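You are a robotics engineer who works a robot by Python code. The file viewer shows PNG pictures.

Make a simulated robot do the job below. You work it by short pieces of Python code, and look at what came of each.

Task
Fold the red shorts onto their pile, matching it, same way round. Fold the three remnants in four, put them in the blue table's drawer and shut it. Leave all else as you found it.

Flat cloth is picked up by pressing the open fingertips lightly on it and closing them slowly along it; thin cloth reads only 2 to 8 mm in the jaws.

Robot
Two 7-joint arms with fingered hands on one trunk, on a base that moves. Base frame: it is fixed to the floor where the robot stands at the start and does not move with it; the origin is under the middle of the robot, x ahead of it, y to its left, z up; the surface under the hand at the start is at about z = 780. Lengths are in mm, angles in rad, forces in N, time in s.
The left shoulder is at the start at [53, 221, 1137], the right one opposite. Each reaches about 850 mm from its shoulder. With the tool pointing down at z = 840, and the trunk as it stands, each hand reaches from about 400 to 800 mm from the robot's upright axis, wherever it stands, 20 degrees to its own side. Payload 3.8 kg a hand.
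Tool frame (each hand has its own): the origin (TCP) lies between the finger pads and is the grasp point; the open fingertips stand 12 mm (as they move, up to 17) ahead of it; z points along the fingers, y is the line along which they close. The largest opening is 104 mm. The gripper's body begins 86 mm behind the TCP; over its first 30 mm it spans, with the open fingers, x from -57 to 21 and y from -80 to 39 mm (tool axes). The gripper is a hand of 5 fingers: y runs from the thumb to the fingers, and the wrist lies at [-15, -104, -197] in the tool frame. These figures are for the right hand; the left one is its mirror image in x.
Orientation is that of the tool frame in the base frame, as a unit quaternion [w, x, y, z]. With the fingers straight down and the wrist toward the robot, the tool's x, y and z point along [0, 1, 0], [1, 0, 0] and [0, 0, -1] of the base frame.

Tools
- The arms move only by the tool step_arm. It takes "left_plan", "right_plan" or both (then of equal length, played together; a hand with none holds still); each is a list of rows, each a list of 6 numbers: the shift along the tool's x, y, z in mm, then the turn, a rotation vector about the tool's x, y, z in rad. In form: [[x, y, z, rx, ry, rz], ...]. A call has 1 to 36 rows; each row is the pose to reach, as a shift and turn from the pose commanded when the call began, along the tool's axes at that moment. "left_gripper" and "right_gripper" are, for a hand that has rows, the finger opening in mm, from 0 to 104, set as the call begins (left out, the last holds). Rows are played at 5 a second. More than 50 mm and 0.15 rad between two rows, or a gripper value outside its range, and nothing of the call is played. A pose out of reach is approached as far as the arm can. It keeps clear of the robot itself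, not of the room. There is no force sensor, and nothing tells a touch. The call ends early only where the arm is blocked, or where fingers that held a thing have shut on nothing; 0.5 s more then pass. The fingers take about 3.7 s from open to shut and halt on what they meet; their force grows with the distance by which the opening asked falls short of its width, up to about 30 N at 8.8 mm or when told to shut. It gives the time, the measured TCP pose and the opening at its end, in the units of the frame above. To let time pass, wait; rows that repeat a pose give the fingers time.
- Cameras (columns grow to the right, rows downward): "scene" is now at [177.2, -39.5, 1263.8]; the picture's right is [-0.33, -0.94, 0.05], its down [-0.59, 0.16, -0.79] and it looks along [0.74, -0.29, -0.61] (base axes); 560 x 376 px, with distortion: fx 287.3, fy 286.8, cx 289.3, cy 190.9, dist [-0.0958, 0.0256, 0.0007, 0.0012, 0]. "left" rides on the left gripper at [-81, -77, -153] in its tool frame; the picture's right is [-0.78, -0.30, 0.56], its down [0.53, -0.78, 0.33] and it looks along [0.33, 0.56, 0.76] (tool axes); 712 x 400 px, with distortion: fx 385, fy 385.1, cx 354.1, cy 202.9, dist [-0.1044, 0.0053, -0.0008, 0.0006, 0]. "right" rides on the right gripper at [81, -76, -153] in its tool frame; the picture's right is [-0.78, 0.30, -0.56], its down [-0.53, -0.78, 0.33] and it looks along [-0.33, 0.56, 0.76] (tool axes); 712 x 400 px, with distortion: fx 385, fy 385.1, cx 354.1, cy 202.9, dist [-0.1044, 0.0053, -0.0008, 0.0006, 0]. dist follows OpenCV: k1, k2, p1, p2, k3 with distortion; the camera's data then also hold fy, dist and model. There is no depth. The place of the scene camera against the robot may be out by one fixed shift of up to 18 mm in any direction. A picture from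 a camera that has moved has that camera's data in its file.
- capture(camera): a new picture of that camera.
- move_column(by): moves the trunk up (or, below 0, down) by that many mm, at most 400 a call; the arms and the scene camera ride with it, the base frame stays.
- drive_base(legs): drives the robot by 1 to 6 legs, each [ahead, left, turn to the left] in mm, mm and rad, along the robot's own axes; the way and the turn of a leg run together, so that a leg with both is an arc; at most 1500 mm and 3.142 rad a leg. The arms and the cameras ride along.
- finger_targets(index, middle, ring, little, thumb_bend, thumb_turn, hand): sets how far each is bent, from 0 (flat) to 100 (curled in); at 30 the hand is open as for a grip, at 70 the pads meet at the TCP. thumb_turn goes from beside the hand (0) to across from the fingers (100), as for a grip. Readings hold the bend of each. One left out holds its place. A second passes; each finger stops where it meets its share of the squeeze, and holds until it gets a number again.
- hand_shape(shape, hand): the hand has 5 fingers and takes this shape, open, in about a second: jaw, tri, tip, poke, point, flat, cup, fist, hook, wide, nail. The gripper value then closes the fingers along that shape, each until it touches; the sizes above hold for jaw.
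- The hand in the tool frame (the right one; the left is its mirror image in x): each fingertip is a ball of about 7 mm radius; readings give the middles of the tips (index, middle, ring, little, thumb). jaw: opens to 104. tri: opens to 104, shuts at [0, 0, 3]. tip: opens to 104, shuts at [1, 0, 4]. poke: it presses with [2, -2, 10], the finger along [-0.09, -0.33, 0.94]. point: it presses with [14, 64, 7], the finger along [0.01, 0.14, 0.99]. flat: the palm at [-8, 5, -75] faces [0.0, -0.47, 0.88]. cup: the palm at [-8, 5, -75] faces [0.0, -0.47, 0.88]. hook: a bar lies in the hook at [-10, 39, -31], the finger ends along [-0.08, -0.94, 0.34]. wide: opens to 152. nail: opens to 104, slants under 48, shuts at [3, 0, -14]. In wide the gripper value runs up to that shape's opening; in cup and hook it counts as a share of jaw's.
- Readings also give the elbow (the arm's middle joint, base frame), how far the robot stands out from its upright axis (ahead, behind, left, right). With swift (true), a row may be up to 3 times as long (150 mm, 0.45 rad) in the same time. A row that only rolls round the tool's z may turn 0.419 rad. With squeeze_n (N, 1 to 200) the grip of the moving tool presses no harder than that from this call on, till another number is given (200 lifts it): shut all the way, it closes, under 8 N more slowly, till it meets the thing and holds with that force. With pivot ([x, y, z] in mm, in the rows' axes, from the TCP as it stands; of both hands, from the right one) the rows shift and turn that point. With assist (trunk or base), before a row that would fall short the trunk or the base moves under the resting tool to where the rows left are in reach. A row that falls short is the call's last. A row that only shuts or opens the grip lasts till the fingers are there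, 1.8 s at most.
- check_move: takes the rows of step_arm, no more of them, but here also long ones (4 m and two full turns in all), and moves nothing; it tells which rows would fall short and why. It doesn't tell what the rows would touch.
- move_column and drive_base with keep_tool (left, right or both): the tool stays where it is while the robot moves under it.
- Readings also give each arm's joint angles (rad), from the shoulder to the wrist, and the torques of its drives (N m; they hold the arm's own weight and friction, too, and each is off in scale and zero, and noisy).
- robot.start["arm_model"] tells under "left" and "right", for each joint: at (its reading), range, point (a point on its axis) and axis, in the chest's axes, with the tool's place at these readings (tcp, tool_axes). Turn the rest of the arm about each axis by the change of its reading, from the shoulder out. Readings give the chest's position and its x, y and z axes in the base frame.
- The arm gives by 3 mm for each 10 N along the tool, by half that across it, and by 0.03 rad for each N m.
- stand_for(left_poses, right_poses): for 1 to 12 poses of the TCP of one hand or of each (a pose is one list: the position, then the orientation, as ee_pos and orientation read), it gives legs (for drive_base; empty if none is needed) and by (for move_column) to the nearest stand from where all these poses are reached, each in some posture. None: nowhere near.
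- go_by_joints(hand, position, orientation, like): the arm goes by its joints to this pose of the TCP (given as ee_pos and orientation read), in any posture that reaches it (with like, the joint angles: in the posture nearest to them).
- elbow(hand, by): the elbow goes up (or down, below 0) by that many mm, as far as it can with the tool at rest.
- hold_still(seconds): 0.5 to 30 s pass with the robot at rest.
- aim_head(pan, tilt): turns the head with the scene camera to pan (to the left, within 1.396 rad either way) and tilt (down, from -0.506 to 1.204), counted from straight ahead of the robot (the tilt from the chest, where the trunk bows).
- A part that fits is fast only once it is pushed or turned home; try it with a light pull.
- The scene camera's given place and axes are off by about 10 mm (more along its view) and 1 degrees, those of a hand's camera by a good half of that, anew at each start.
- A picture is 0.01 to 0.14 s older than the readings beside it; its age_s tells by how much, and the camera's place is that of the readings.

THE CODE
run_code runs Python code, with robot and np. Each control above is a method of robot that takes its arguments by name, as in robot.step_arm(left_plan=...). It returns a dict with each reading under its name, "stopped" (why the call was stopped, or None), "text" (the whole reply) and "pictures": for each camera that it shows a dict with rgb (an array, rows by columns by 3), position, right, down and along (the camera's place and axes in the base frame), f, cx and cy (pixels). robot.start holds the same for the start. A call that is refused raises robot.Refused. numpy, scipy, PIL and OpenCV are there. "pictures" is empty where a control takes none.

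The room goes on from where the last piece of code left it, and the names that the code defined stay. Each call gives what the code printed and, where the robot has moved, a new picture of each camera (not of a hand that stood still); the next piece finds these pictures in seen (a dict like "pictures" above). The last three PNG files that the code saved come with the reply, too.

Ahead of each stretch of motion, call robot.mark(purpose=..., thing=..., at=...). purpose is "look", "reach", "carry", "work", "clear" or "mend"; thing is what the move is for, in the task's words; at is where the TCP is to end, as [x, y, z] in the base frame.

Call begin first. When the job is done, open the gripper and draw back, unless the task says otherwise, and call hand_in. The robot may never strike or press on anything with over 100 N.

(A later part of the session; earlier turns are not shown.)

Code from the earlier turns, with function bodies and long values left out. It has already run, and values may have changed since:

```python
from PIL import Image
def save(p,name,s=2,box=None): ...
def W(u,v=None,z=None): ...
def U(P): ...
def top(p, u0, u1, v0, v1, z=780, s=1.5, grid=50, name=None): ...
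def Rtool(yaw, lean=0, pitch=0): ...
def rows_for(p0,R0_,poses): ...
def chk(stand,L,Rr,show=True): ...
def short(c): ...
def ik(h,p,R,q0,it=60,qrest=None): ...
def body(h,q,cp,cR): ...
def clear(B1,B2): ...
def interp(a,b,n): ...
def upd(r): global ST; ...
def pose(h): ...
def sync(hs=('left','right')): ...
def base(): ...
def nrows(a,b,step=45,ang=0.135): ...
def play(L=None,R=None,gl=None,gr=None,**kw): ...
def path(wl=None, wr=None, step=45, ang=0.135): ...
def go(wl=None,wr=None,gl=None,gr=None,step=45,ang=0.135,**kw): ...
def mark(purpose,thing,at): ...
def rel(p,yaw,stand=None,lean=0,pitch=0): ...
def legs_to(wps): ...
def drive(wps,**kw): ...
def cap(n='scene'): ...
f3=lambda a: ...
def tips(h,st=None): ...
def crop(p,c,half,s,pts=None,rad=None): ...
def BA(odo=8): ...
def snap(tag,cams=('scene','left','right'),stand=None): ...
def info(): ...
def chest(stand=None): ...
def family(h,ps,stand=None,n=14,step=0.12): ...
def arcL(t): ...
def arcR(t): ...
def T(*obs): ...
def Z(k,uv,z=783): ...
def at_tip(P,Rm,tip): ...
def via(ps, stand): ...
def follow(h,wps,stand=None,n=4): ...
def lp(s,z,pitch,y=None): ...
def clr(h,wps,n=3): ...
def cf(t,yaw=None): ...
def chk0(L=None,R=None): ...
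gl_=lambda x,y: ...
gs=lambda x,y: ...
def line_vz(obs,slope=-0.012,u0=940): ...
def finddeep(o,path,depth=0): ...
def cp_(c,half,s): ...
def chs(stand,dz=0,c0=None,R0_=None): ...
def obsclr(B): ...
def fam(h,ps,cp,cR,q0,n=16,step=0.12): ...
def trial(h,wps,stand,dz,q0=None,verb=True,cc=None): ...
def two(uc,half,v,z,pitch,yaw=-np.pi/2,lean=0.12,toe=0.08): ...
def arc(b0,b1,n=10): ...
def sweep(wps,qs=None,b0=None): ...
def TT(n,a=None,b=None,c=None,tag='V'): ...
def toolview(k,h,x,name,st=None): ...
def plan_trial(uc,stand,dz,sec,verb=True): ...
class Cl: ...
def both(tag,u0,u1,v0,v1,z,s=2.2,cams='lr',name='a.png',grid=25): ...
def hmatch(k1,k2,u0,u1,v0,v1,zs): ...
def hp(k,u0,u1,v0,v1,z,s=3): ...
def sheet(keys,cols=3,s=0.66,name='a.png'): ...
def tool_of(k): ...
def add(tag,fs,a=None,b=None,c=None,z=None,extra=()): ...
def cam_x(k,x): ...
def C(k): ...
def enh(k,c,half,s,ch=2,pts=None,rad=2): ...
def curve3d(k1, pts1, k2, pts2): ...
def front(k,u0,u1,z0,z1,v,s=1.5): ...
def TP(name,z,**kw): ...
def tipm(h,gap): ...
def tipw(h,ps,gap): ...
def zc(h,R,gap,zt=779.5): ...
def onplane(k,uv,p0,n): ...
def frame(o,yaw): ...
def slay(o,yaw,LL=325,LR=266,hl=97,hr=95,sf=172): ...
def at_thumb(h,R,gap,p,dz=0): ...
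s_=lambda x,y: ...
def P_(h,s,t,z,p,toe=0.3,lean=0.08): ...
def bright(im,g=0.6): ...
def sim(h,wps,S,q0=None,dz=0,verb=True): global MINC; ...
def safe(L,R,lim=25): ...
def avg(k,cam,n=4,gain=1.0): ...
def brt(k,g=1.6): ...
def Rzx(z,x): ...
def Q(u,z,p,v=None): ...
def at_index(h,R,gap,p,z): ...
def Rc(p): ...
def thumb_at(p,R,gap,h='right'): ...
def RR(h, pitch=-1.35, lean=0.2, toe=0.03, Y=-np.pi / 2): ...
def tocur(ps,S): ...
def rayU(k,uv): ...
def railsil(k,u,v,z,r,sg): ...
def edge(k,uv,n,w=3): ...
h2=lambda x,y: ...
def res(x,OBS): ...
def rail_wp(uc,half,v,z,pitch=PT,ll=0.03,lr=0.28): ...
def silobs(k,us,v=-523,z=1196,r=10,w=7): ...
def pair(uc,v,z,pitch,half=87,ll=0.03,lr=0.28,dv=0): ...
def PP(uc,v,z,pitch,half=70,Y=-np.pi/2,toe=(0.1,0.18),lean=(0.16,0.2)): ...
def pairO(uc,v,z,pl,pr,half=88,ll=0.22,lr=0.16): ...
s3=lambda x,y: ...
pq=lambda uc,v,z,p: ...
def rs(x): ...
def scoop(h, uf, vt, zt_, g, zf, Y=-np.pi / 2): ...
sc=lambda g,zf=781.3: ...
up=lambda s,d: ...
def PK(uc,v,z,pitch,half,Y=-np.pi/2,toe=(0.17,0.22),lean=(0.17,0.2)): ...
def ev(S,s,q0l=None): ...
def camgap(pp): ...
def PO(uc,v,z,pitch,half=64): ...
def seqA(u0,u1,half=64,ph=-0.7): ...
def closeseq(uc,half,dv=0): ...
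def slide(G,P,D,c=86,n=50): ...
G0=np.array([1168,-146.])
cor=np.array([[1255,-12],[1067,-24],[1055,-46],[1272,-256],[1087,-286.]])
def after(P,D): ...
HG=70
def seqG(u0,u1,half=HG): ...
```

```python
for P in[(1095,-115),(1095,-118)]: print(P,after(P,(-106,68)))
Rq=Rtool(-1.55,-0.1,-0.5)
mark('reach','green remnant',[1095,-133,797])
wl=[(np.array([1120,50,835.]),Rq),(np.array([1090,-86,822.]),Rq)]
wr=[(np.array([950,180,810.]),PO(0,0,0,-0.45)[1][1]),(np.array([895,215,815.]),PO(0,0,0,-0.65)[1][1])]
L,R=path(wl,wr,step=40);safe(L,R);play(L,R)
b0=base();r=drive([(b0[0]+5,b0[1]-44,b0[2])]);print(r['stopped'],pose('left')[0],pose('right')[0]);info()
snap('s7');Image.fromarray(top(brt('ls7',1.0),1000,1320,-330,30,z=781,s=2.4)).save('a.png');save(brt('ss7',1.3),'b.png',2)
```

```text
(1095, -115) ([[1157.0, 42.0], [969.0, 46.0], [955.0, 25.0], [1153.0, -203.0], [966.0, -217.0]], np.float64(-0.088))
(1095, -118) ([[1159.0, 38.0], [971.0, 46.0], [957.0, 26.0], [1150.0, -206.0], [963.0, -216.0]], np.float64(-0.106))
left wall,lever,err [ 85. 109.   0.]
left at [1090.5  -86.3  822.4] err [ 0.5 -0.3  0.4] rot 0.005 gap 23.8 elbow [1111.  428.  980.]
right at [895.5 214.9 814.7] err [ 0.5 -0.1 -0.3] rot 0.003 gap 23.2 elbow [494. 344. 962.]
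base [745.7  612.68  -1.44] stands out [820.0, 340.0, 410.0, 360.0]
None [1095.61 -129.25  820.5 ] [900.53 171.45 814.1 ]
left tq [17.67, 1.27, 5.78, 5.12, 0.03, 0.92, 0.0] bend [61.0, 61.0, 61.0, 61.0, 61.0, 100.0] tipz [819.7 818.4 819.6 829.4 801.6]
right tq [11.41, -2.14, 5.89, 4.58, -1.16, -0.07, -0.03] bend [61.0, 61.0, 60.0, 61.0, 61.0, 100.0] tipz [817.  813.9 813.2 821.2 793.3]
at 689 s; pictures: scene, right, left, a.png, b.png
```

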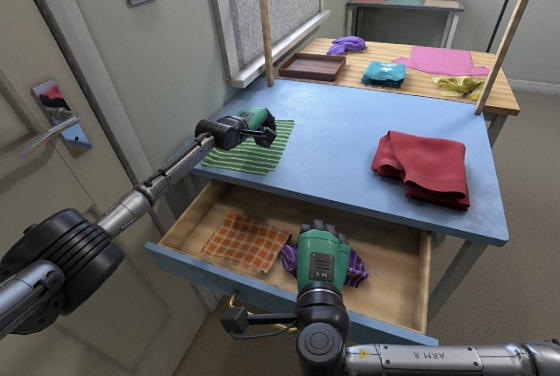

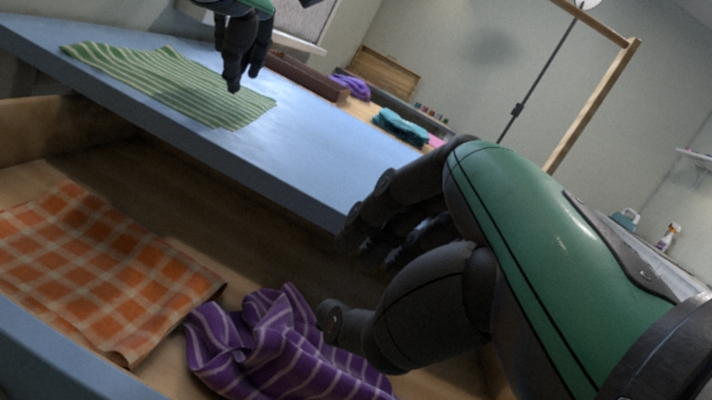

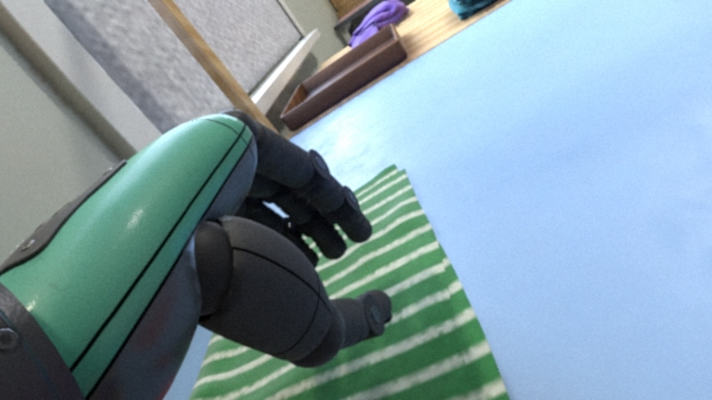

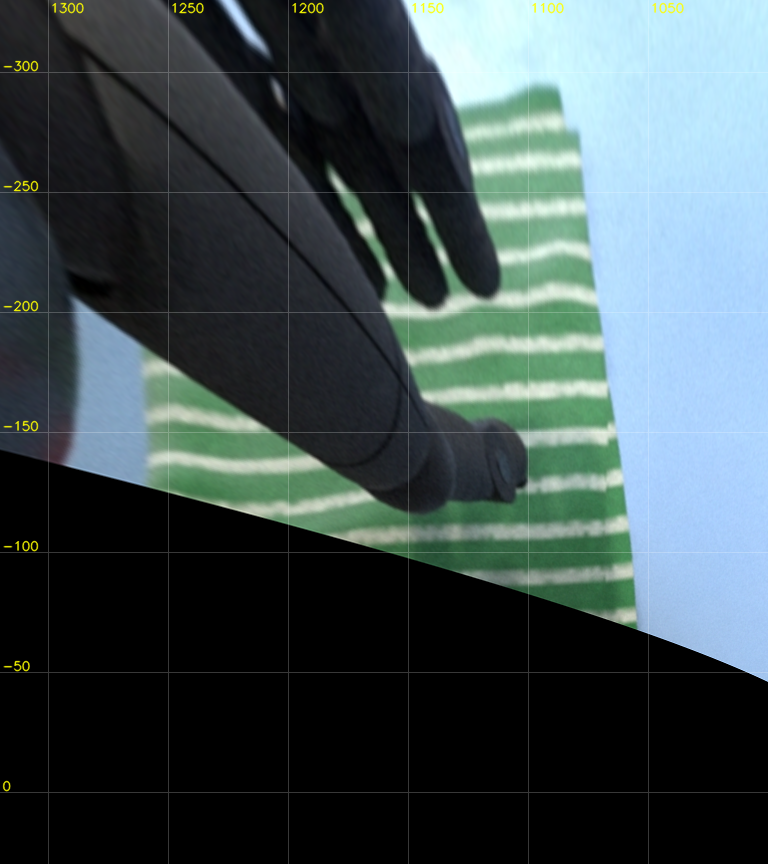

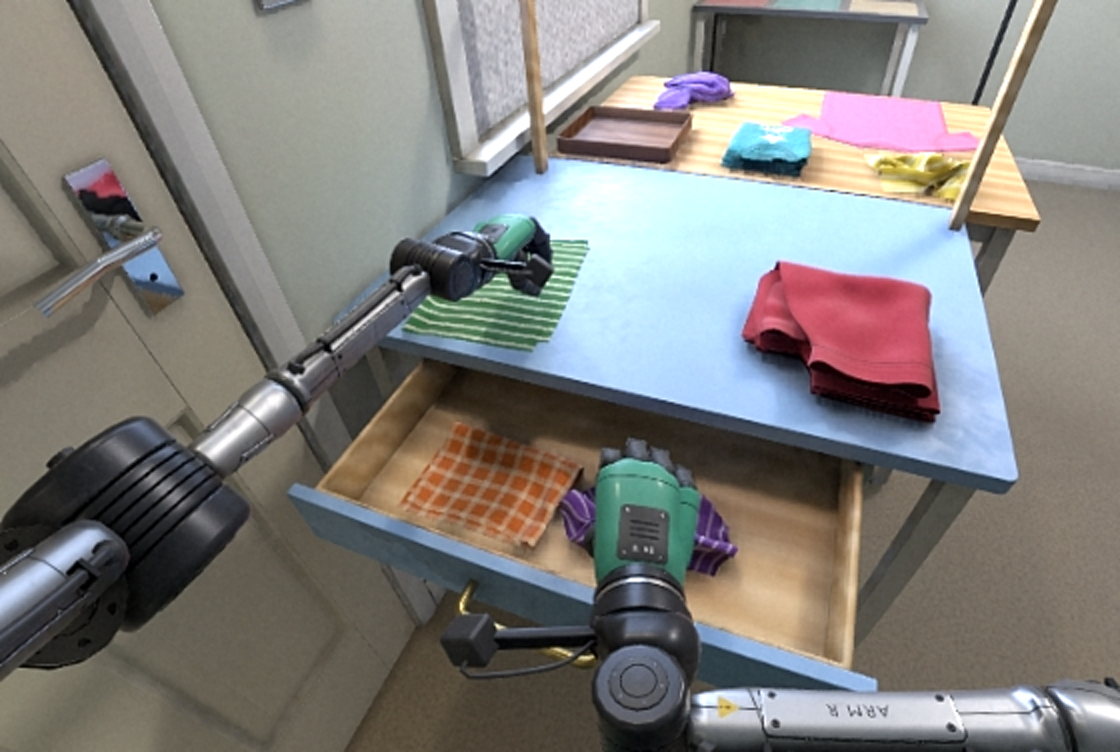

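```python
p,Rm=pose('left');print(np.round(U(tips('left')[4]),1))
L,_=path([(np.array([1095,-135,803.]),Rm),(np.array([1095,-135,797.]),Rm)],None,step=[10,3]);play(L,None);info()
mark('work','green remnant',[990,-66,797])
L,_=path([(np.array([1020,-87,797.]),Rm)],None,step=11);safe(L,None);play(L,None);info()
snap('s8');Image.fromarray(top(brt('ss8',1.2),900,1280,-300,70,z=781,s=2.2)).save('a.png');save(brt('rs8',1.2),'b.png',1.5)
```

```text
[1093.8 -113.4  808.6]
left at [1094.9 -135.   798.6] err [-0.1 -0.   1.6] rot 0.002 gap 24.0 elbow [1104.  375.  983.]
left tq [17.11, 1.2, 4.99, 4.6, -0.12, 0.81, 0.04] bend [61.0, 61.0, 61.0, 61.0, 61.0, 100.0] tipz [797.8 796.5 797.8 807.5 779.7]
right tq [10.89, -1.87, 5.86, 4.49, -1.2, -0.08, 0.01] bend [61.0, 61.0, 60.0, 61.0, 61.0, 100.0] tipz [817.6 814.6 813.8 821.8 793.8]
left wall,lever,err [202. 178.   0.]
left at [1020.   -86.3  798.9] err [-0.   0.7  1.9] rot 0.004 gap 25.0 elbow [1092.  426.  924.]
left tq [14.14, 1.08, 4.08, 5.11, -0.03, 0.61, -0.01] bend [61.0, 61.0, 61.0, 61.0, 60.0, 100.0] tipz [798.1 796.8 798.  807.8 780. ]
right tq [11.23, -1.93, 6.0, 4.42, -1.22, -0.09, 0.03] bend [61.0, 61.0, 60.0, 61.0, 61.0, 100.0] tipz [817.6 814.6 813.8 821.8 793.8]
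at 693 s; pictures: scene, left, a.png, b.png
```

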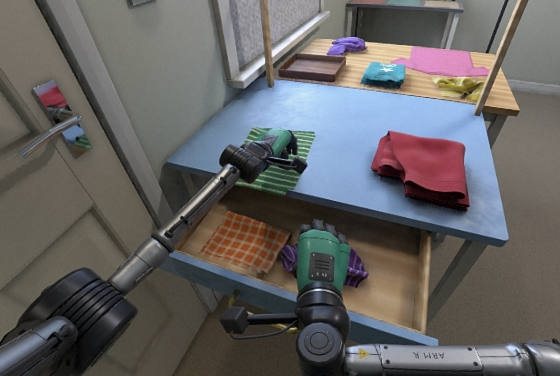

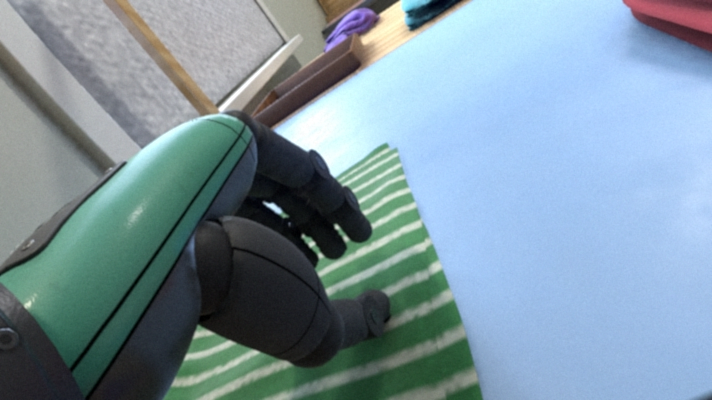

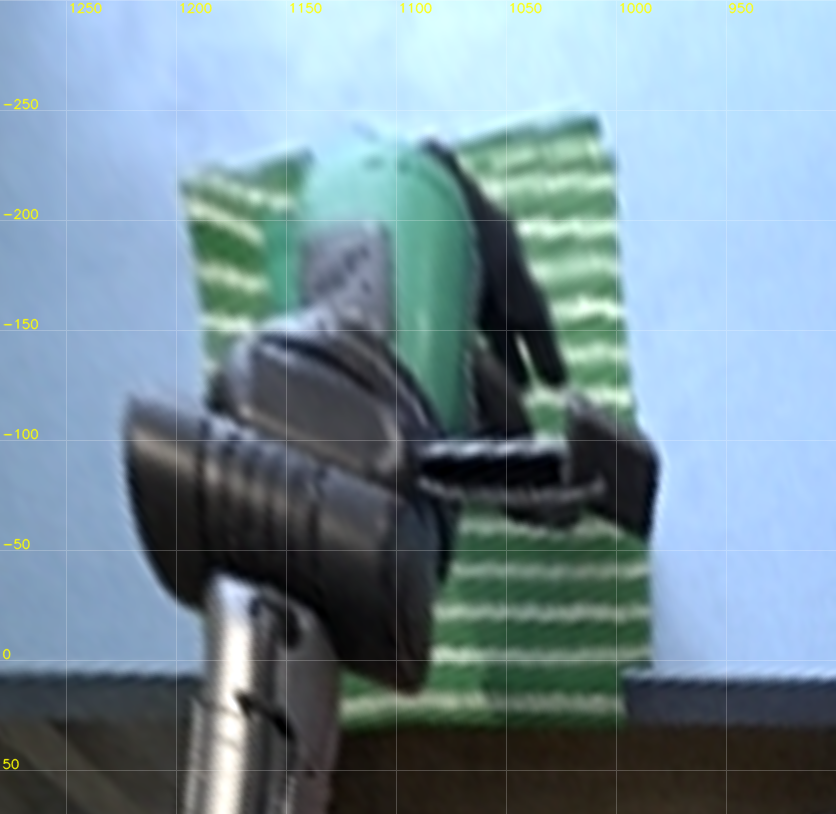

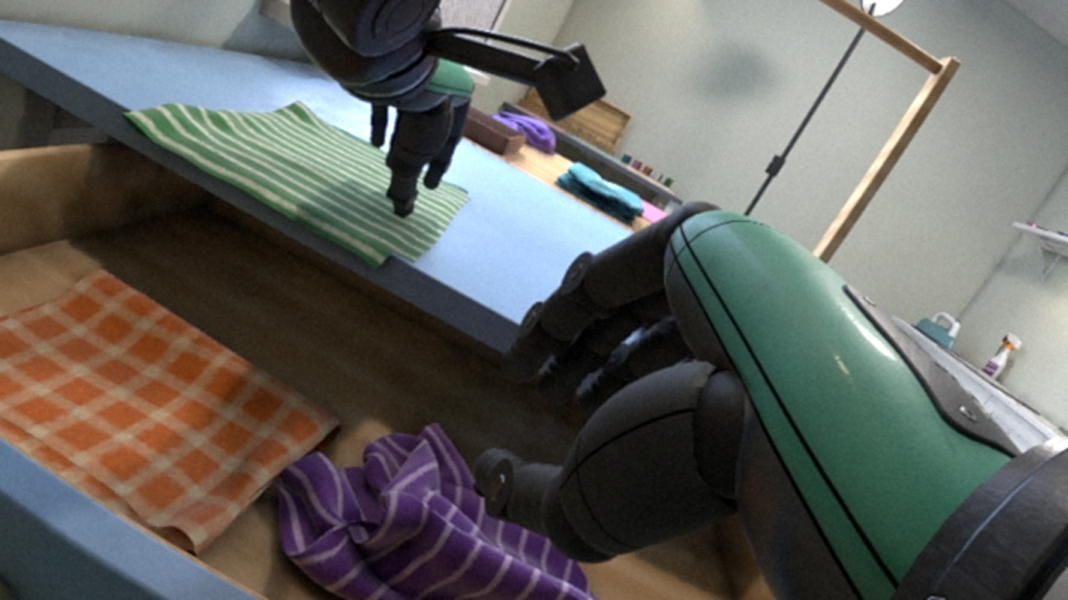

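```python
L,_=path([(np.array([1000,-64,797.]),Rm),(np.array([1000,-64,822.]),Rm)],None,step=[8,14]);safe(L,None);play(L,None)
mark('reach','green remnant',[1068,0,773])
UG=1068
wl=[(np.array([1085,30,835.]),PO(0,0,0,-0.65)[0][1]),PO(UG,68,800,-0.8,HG)[0],PO(UG,72,776,-0.85,HG)[0]]
wr=[(np.array([920,150,815.]),PO(0,0,0,-0.7)[1][1]),PO(UG,85,795,-0.8,HG)[1],PO(UG,72,776,-0.85,HG)[1]]
L,R=path(wl,wr,step=[40,35,15]);safe(L,R)
print(min(camgap((a,b))[1] for a,b in zip(L,R)))
play(L,R,gl=58,gr=58)
snap('s9');save(brt('ls9',1.2),'a.png',1.5);save(brt('rs9',1.2),'b.png',1.5);Image.fromarray(crop(brt('ss9',1.2),(270,175),(80,55),6)).save('c.png')
```

```text
left wall,lever,err [213. 224.   0.]
left at [999.6 -63.2 822.9] err [-0.4  0.8  0.9] rot 0.004 gap 24.6 elbow [1093.  444.  912.]
left wall,lever,err [135. 161.   0.]
44
left at [1138.2   72.8  776.2] err [0.2 0.8 0.2] rot 0.006 gap 56.2 elbow [1151.  608.  905.]
right at [997.9  72.7 776.5] err [-0.1  0.7  0.5] rot 0.003 gap 57.8 elbow [618. 328. 945.]
at 697 s; pictures: scene, right, left, a.png, b.png, c.png
```

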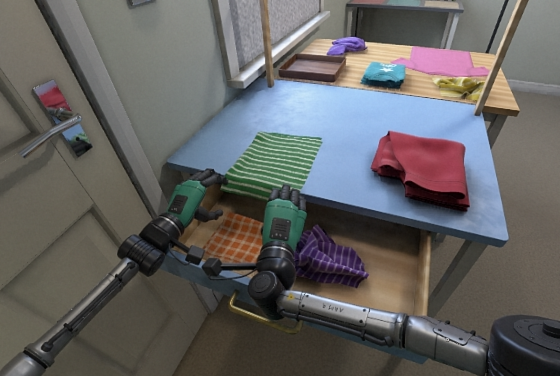

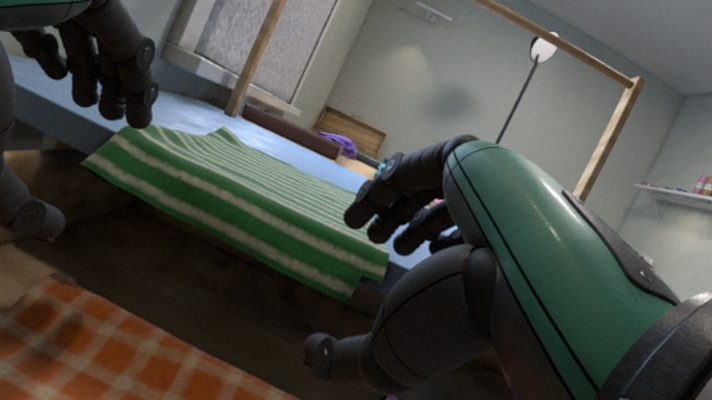

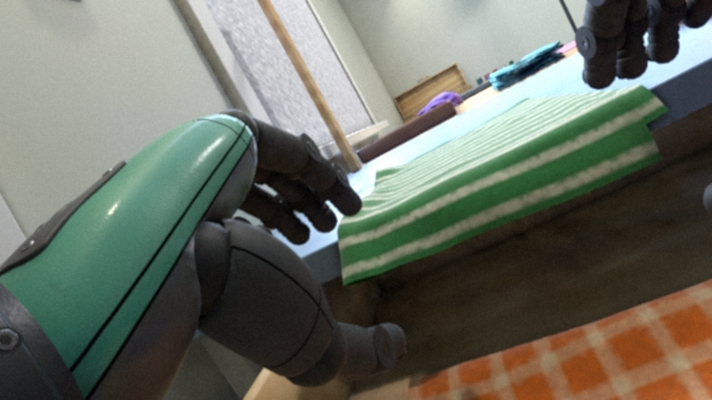

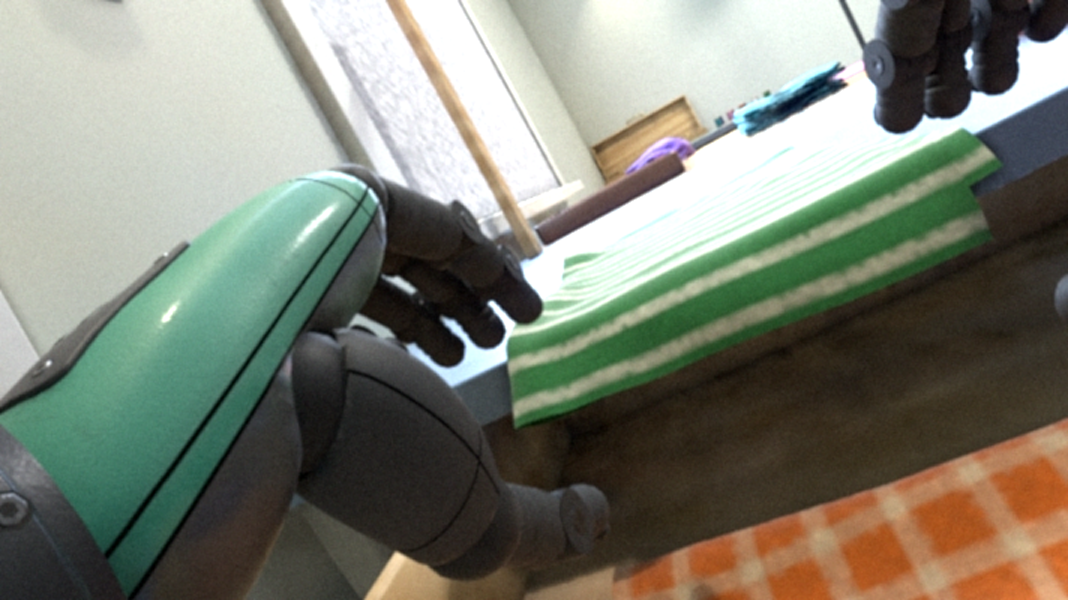

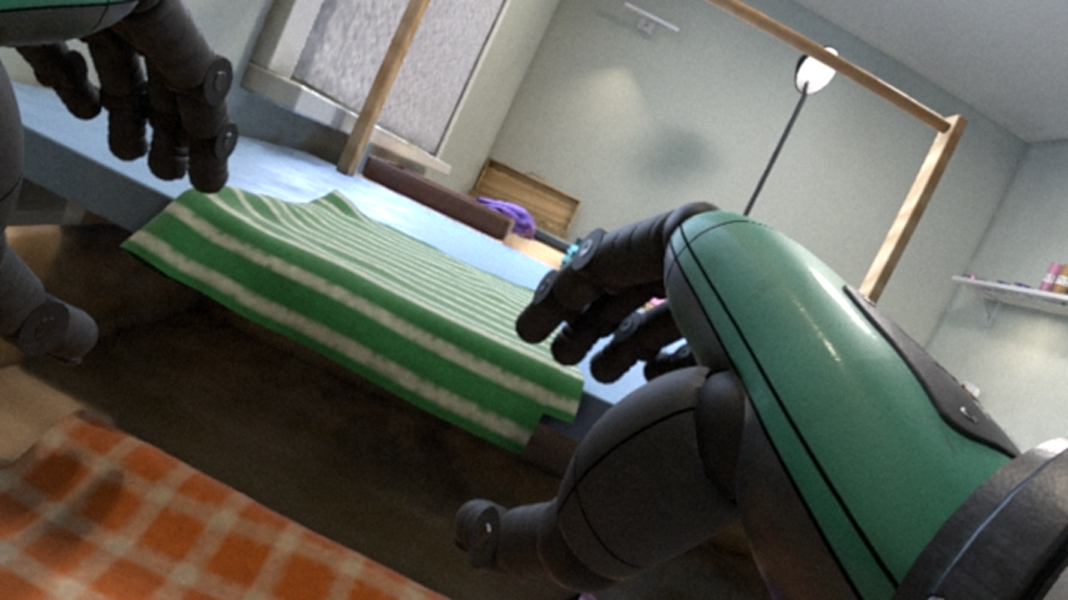

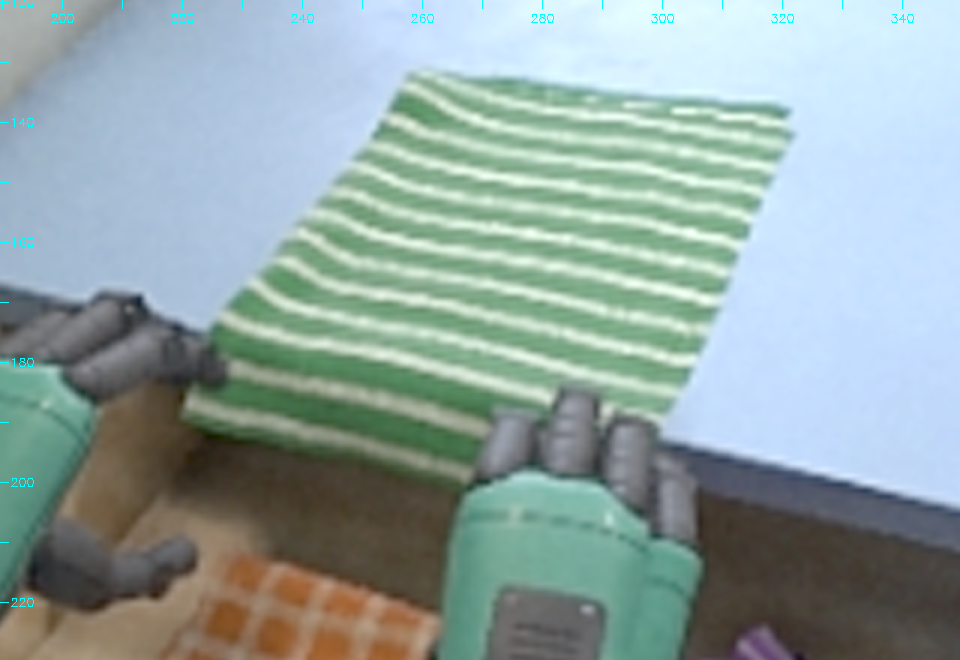

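```python
print('left corner',T(('ls9',(344,285)),('rs9',(81,163))))
print('right top',T(('ls9',(661,158)),('rs9',(347,302))))
print('right bottom',T(('ls9',(668,110)),('rs9',(382,281))))
print('notch',T(('ls9',(647,124)),('rs9',(362,276))))
print('edge',T(('ls9',(650,90)),('rs9',(389,260))))
print('far',Z('ss9',(257,131),783),Z('ss9',(321,137.5),781),Z('ss9',(300,192),781),Z('ss9',(225,174),785))
print('thumbs',np.round(U(tips('left')[4])),np.round(U(tips('right')[4])))
Image.fromarray(crop(brt('ls9',2.2),(420,270),(120,70),4)).save('a.png')
```

```text
left corner (array([1167. ,   33.9,  756.4]), [0.2, 0.2])
right top (array([986.5,  35. , 748.9]), [0.4, 0.4])
right bottom (array([971.6,  27.5, 767.5]), [0.3, 0.3])
notch (array([984.6,  29.6, 766.1]), [0.5, 0.5])
edge (array([971.2,  16.8, 778.6]), [0.1, 0.1])
far [[1172.2 -200.   783. ]] [[ 981.4 -223.4  781. ]] [[966.    6.3 781. ]] [[1163.2    6.4  785. ]]
thumbs [1134.   95.  747.] [997.  96. 747.]
at 697 s; pictures: a.png
```

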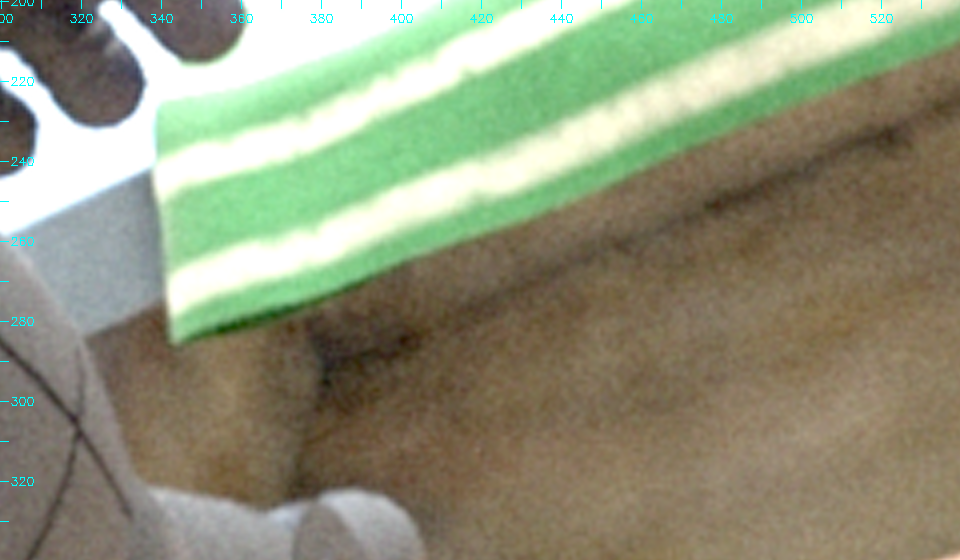

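```python
UG=1076;HG=71
def by_thumb(uc,half,g,tv,tz,pitch=-0.85):
    out=[]
    for h,ps in zip(('left','right'),PO(uc,0,0,pitch,half)):
        t=tipw(h,ps,g)[4];out.append((np.array([ps[0][0],tv-t[1],tz-t[2]]),ps[1]))
    return out
w2=[by_thumb(UG,HG,78,75,729),by_thumb(UG,HG,78,19,729)]
L,R=path([w[0] for w in w2],[w[1] for w in w2],step=[8,14]);safe(L,R);play(L,R,gl=78,gr=78)
print('thumbs',np.round(U(tips('left')[4])),np.round(U(tips('right')[4])));info()
snap('t0');save(brt('lt0',1.4),'a.png',1.5);save(brt('rt0',1.4),'b.png',1.5)
```

```text
left wall,lever,err [144. 188.   0.]
left at [1147.    -8.8  766.4] err [0.  0.9 1. ] rot 0.007 gap 78.6 elbow [1148.  522.  911.]
right at [1005.3   -9.2  765.6] err [0.3 1.2 0.5] rot 0.005 gap 79.4 elbow [672. 340. 964.]
thumbs [1143.   20.  729.] [1006.   21.  729.]
left tq [11.03, 3.94, 6.44, 5.51, 0.06, 0.85, 0.0] bend [40.0, 40.0, 40.0, 41.0, 39.0, 99.0] tipz [791.3 789.3 790.1 797.1 722.3]
right tq [14.08, -5.45, 3.1, 3.52, -0.85, -0.59, -0.06] bend [40.0, 40.0, 40.0, 40.0, 39.0, 99.0] tipz [790.9 788.  787.4 794.1 722.3]
at 699 s; pictures: scene, right, left, a.png, b.png
```

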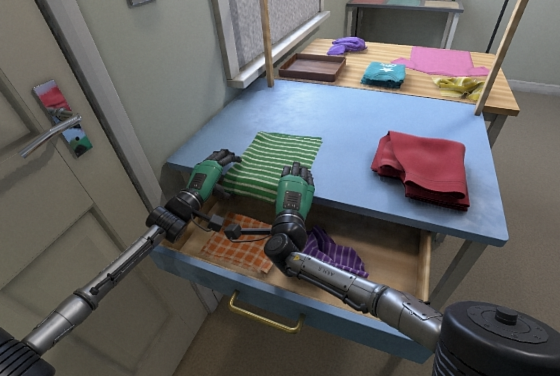

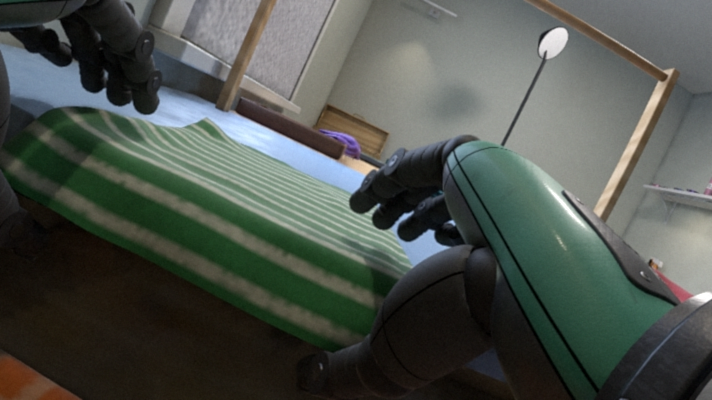

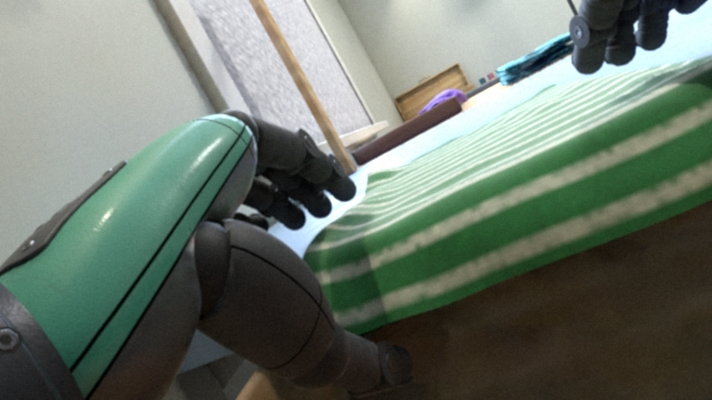

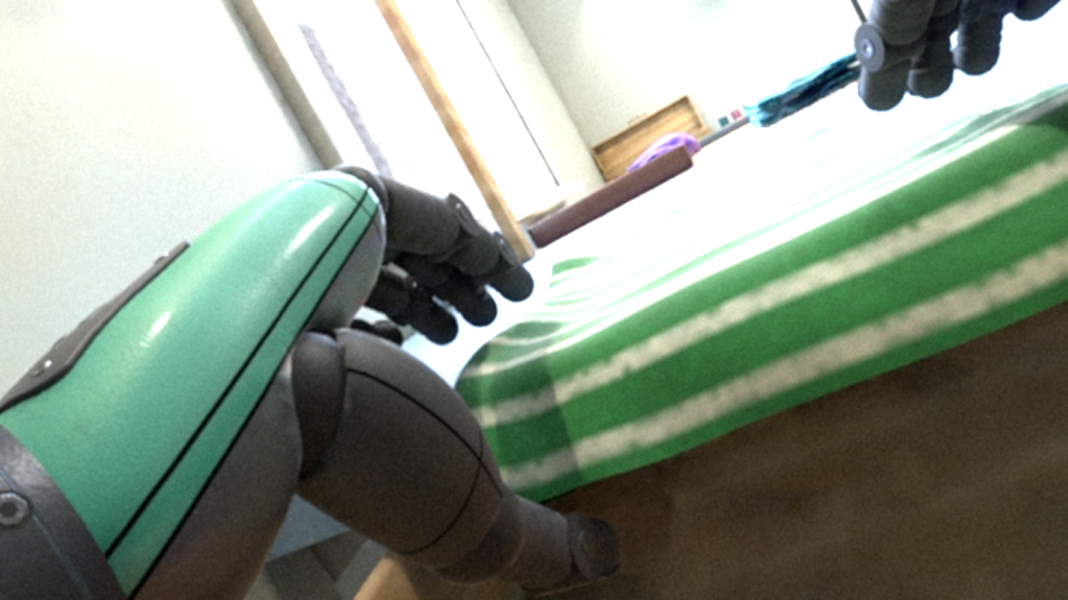

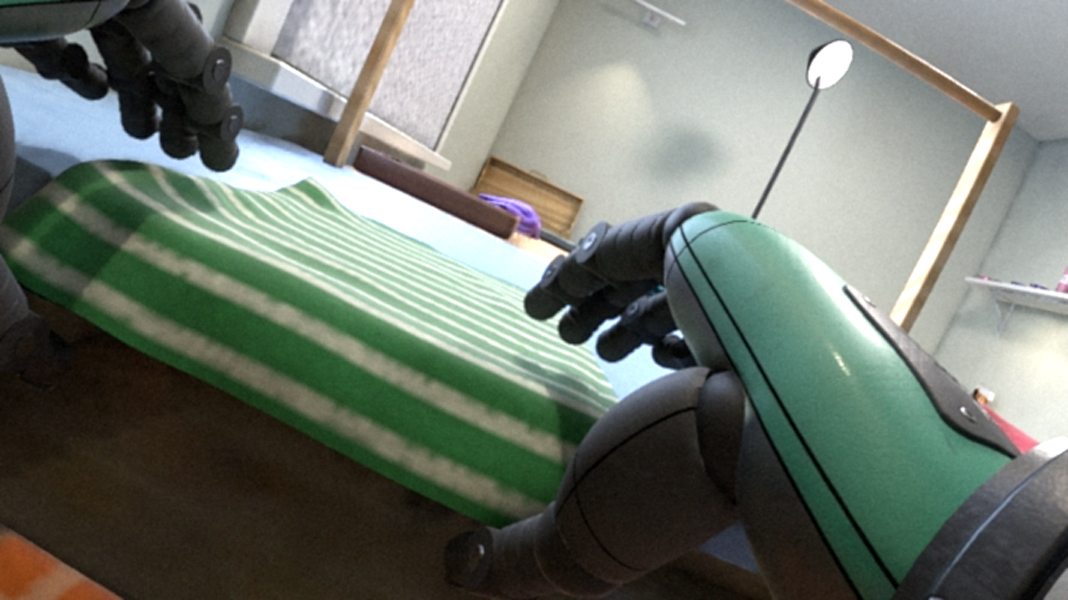

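```python
g=[72.4,66.8,61.2,55.6,50,44.4,38.8,33.2,30,30]
tv=[19,19,21,24,27,29,29,28,27,26];tz=[734,740,745,750,755,760,765,769,772,773]
cs=[by_thumb(UG,HG,a,b,c) for a,b,c in zip(g,tv,tz)]
play([c[0] for c in cs],[c[1] for c in cs],gl=30,gr=30)
print('thumbs',np.round(U(tips('left')[4])),np.round(U(tips('right')[4])));info()
snap('t1');save(brt('lt1',1.4),'a.png',1.5);save(brt('rt1',1.4),'b.png',1.5)
```

```text
STOPPED: stopped in row 10 (left hand): the held thing left the tool; the commanded pose is now the measured one
left at [1147.6   14.2  791.8] err [0.6 1.  0.2] rot 0.006 gap 27.2 elbow [1159.  552.  913.]
right at [1004.6   14.3  791.7] err [-0.4  1.5  0.3] rot 0.004 gap 28.6 elbow [639. 325. 958.]
time: 701.3
left_ee_pos: [1134.2, 175.3, 791.8]
left_orientation: [0.415, 0.906, 0.077, -0.039]
left_finger_gap: 27.2
left_shape: jaw
left_bend: [59.0, 58.0, 60.0, 58.0, 59.0, 100.0]
left_fingertips: [[-5.9, 22.4, 3.7], [10.3, 21.7, 3.5], [27.5, 19.9, -0.2], [42.6, 24.0, -12.2], [-0.3, -22.8, 3.2]]
left_joint angles: [0.283, 0.682, -0.283, 1.433, 0.236, 0.089, 0.597]
left_joint torques: [10.77, 5.07, 6.57, 5.69, 0.08, 0.84, 0.04]
left_elbow: [1069.8, 708.9, 913.1]
right_ee_pos: [992.6, 155.3, 791.7]
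right_orientation: [0.385, 0.898, 0.136, 0.164]
right_finger_gap: 28.6
right_shape: jaw
right_b
thumbs [1145.   27.  773.] [1005.   28.  772.]
left tq [10.77, 5.07, 6.57, 5.69, 0.08, 0.84, 0.04] bend [59.0, 58.0, 60.0, 58.0, 59.0, 100.0] tipz [799.9 797.3 796.1 804.9 765.8]
right tq [13.69, -5.7, 4.25, 3.93, -0.99, -0.25, -0.04] bend [58.0, 58.0, 59.0, 58.0, 59.0, 100.0] tipz [799.1 796.4 795.6 802.8 765.4]
at 701 s; pictures: scene, right, left, a.png, b.png
```

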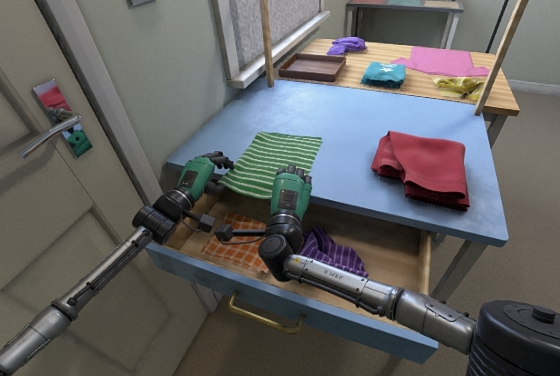

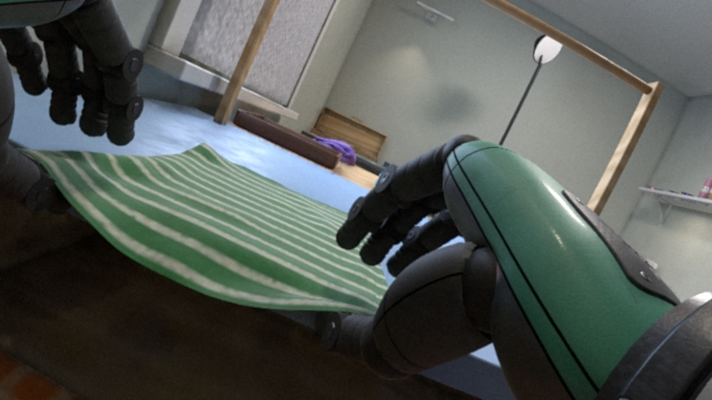

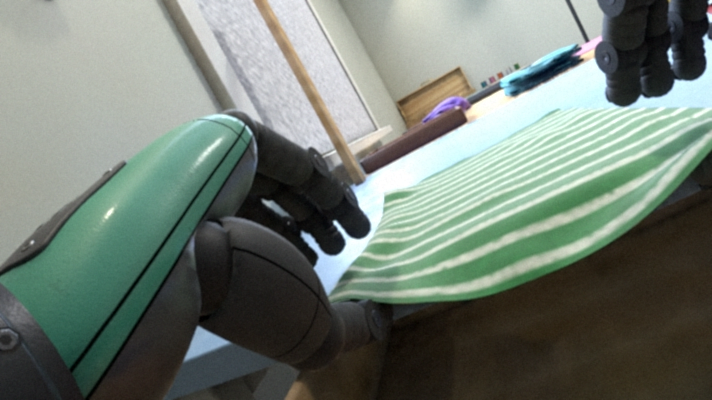

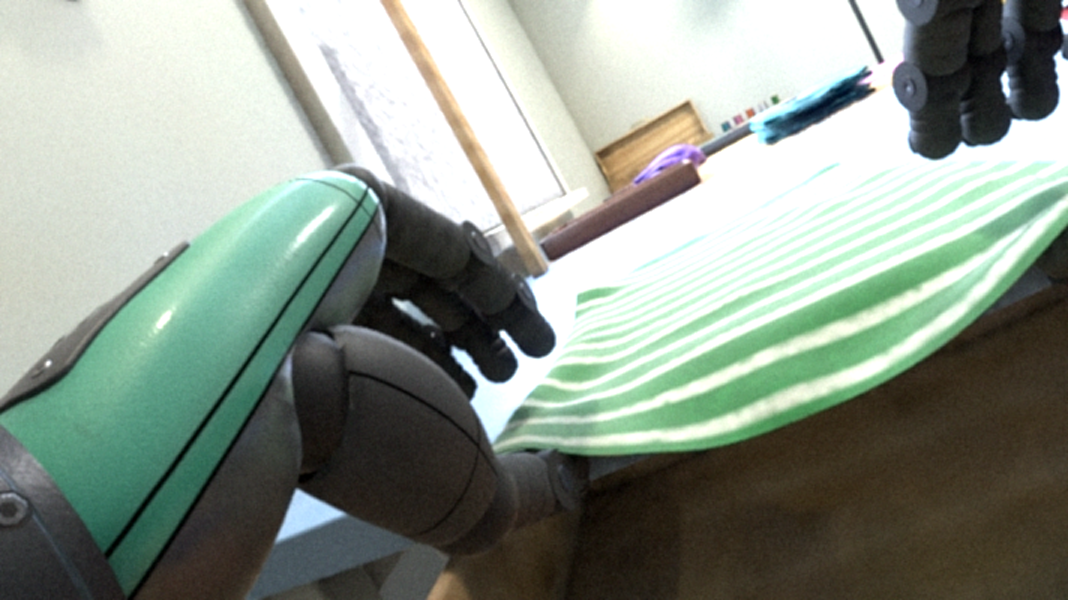

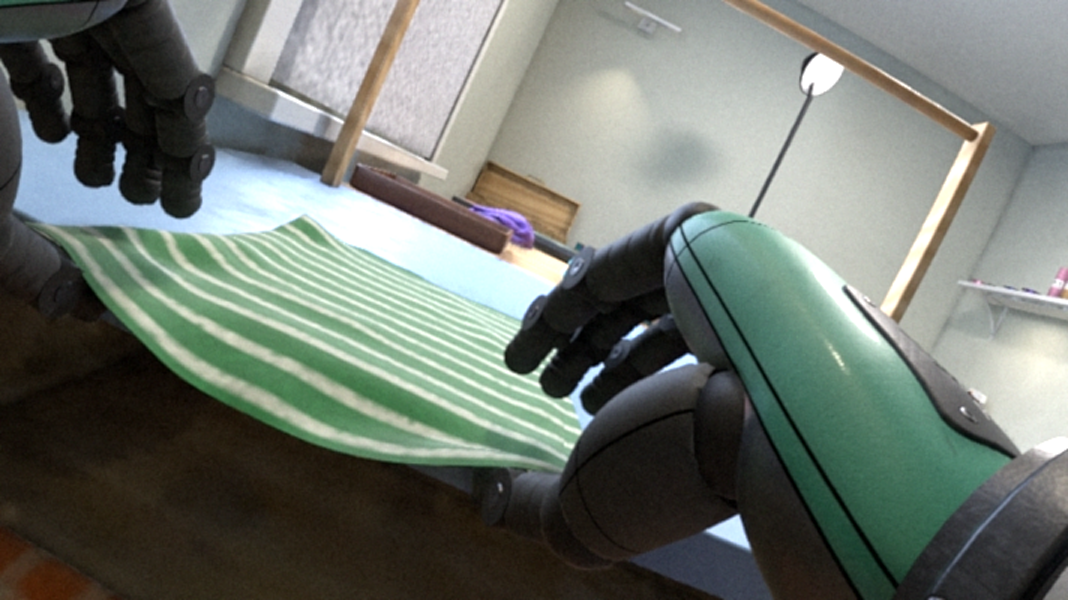

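```python
g=[22.4,16.8,11.2,6,6,6,6]
tv=[21,18,16.5,15.5,15,15,15];tz=[775,778,781,783,783.5,783.5,783.5]
cs=[by_thumb(UG,HG,a,b,c) for a,b,c in zip(g,tv,tz)]
play([c[0] for c in cs],[c[1] for c in cs],gl=0,gr=0,squeeze_n=14);info()
mark('carry','green remnant',[1074,185,945])
w2=[PO(UG,20,812,-0.85,HG),PO(UG,45,860,-0.85,HG)]
L,R=path([w[0] for w in w2],[w[1] for w in w2],step=[12,22]);safe(L,R);play(L,R)
snap('t2');Image.fromarray(crop(brt('lt2',1.5),(510,220),(200,130),3)).save('a.png');Image.fromarray(crop(brt('rt2',1.5),(230,260),(200,130),3)).save('b.png')
```

```text
left at [1146.8   10.2  793.5] err [-0.2  0.1  0.4] rot 0.006 gap 0.0 elbow [1158.  548.  914.]
right at [1004.6   10.5  792.9] err [-0.4  0.6 -0.2] rot 0.004 gap 0.0 elbow [640. 325. 959.]
left tq [10.54, 4.7, 6.7, 5.37, 0.03, 0.89, 0.04] bend [68.0, 71.0, 72.0, 72.0, 70.0, 100.0] tipz [787.9 783.7 781.5 789.2 779.3]
right tq [14.14, -5.61, 4.21, 3.88, -0.95, -0.31, 0.03] bend [70.0, 71.0, 72.0, 71.0, 70.0, 100.0] tipz [787.1 781.7 779.3 787.  778.3]
left wall,lever,err [125. 126.   0.]
left at [1147.1   44.6  859.9] err [ 0.1 -0.4 -0.1] rot 0.005 gap 0.0 elbow [1183.  590.  931.]
right at [1004.6   44.5  860.5] err [-0.4 -0.5  0.5] rot 0.004 gap 0.0 elbow [608. 309. 963.]
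at 705 s; pictures: scene, right, left, a.png, b.png
```

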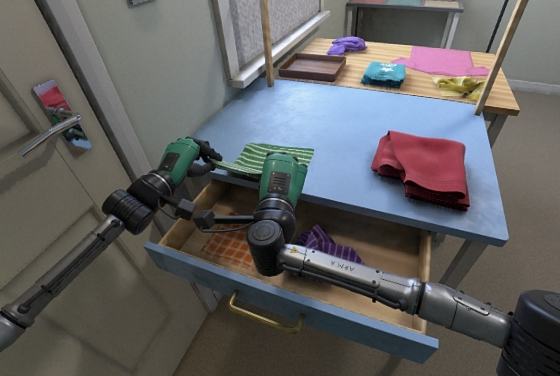

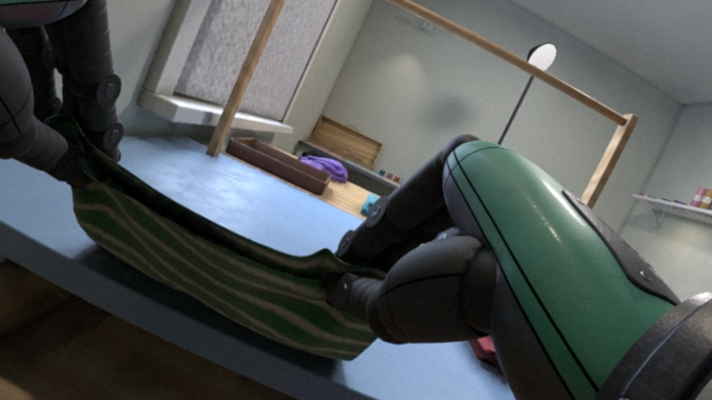

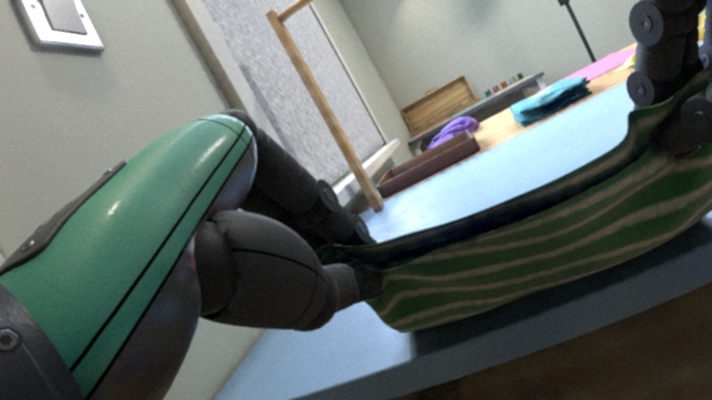

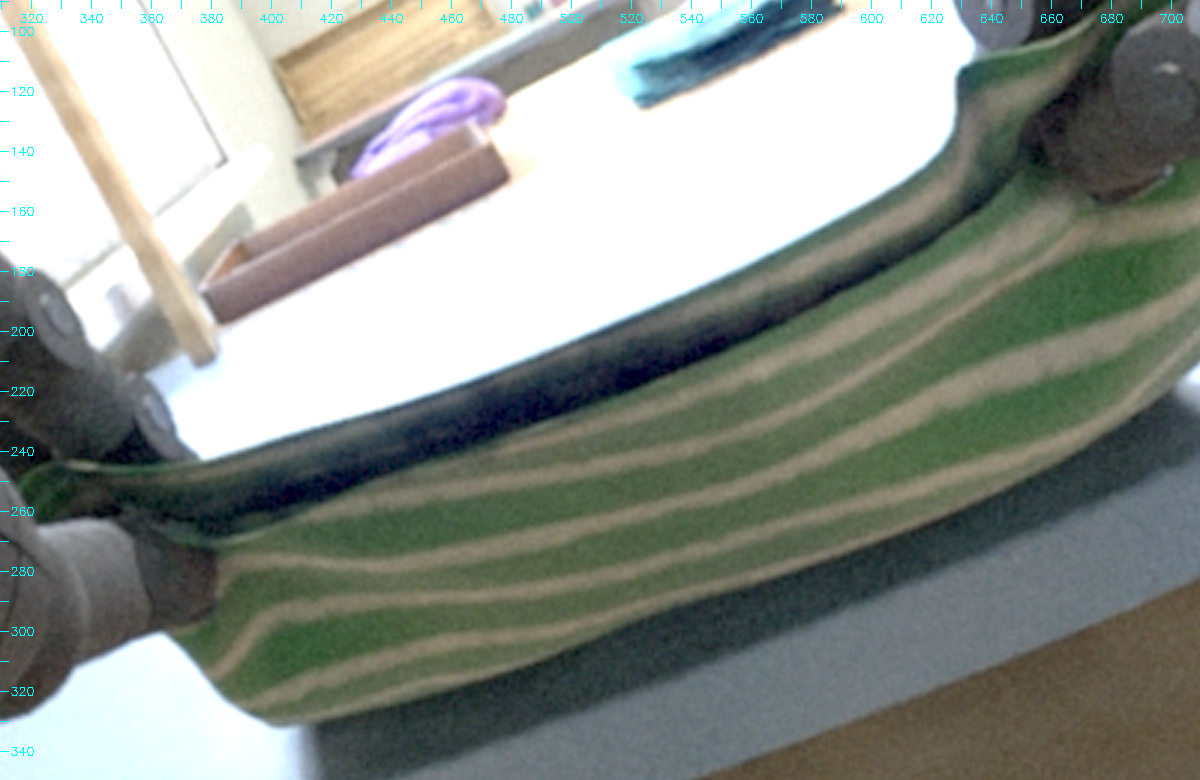

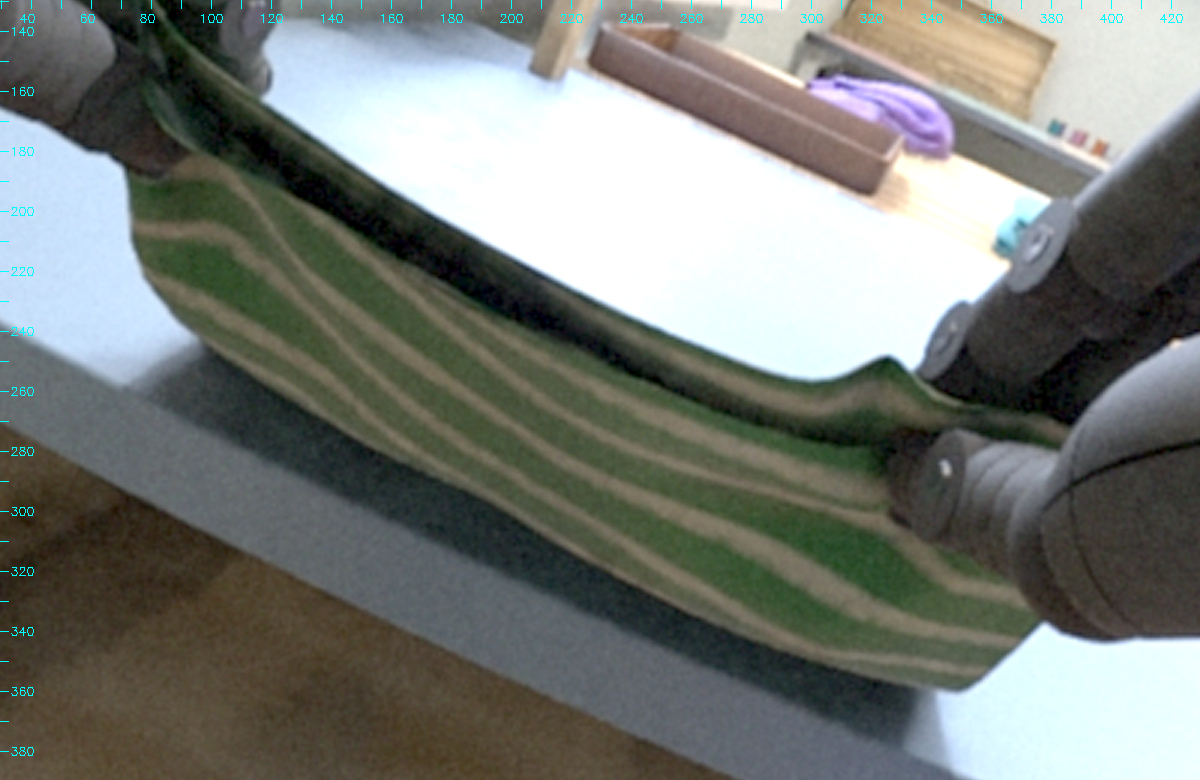

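```python
UG2=1074
w2=[PO(UG,55,935,-0.85,HG),PO(UG,85,990,-0.92,HG),PO(UG,140,975,-0.88,HG),PO(UG2,200,942,-0.8,HG)]
sim('left',[w[0] for w in w2],None);sim('right',[w[1] for w in w2],None)
L,R=path([w[0] for w in w2],[w[1] for w in w2],step=[28,22,20,16]);safe(L,R);play(L,R)
snap('t3');save(brt('st3',1.4),'a.png',2)
```

```text
l [1147.   55.  935.] e 0 elb [1207.  598.  959.] wall 99 lever 99 axis 390 low 887 [ 0.09  0.92 -0.03  1.92  0.36 -0.24  0.7 ]
  l [1147.   85.  990.] e 0 elb [1210.  627.  967.] wall 96 lever 101 axis 392 low 895 [-0.08  0.93  0.19  2.09  0.37 -0.28  0.73]
  l [1147.  140.  975.] e 0 elb [1205.  684.  983.] wall 101 lever 109 axis 392 low 911 [-0.42  0.92  0.44  2.23  0.42 -0.24  0.72]
  l [1145.  200.  942.] e 0 elb [1192.  742. 1015.] wall 114 lever 113 axis 379 low 930 [-0.78  0.87  0.65  2.34  0.47 -0.15  0.68]
  r [1005.   55.  935.] e 0 elb [600. 293. 981.] wall 315 lever 267 axis 279 low 909 [ 1.13 -0.01 -1.44  1.46 -0.51 -1.28  1.68]
  r [1005.   85.  990.] e 0 elb [602. 289. 989.] wall 314 lever 267 axis 283 low 917 [ 1.17 -0.02 -1.42  1.6  -0.53 -1.41  1.61]
  r [1005.  140.  975.] e 0 elb [605. 299. 974.] wall 314 lever 270 axis 253 low 902 [ 1.11 -0.03 -1.47  1.72 -0.55 -1.54  1.58]
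  r [1003.  200.  942.] e 0 elb [609. 317. 954.] wall 318 lever 286 axis 213 low 882 [ 1.03 -0.06 -1.55  1.8  -0.56 -1.65  1.57]
left wall,lever,err [96. 98.  0.]
left at [1145.3  200.1  941.6] err [ 0.3  0.1 -0.4] rot 0.006 gap 0.0 elbow [1190.  743. 1013.]
right at [1002.5  200.7  942.2] err [-0.5  0.7  0.2] rot 0.002 gap 0.0 elbow [609. 312. 960.]
at 709 s; pictures: scene, right, left, a.png
```

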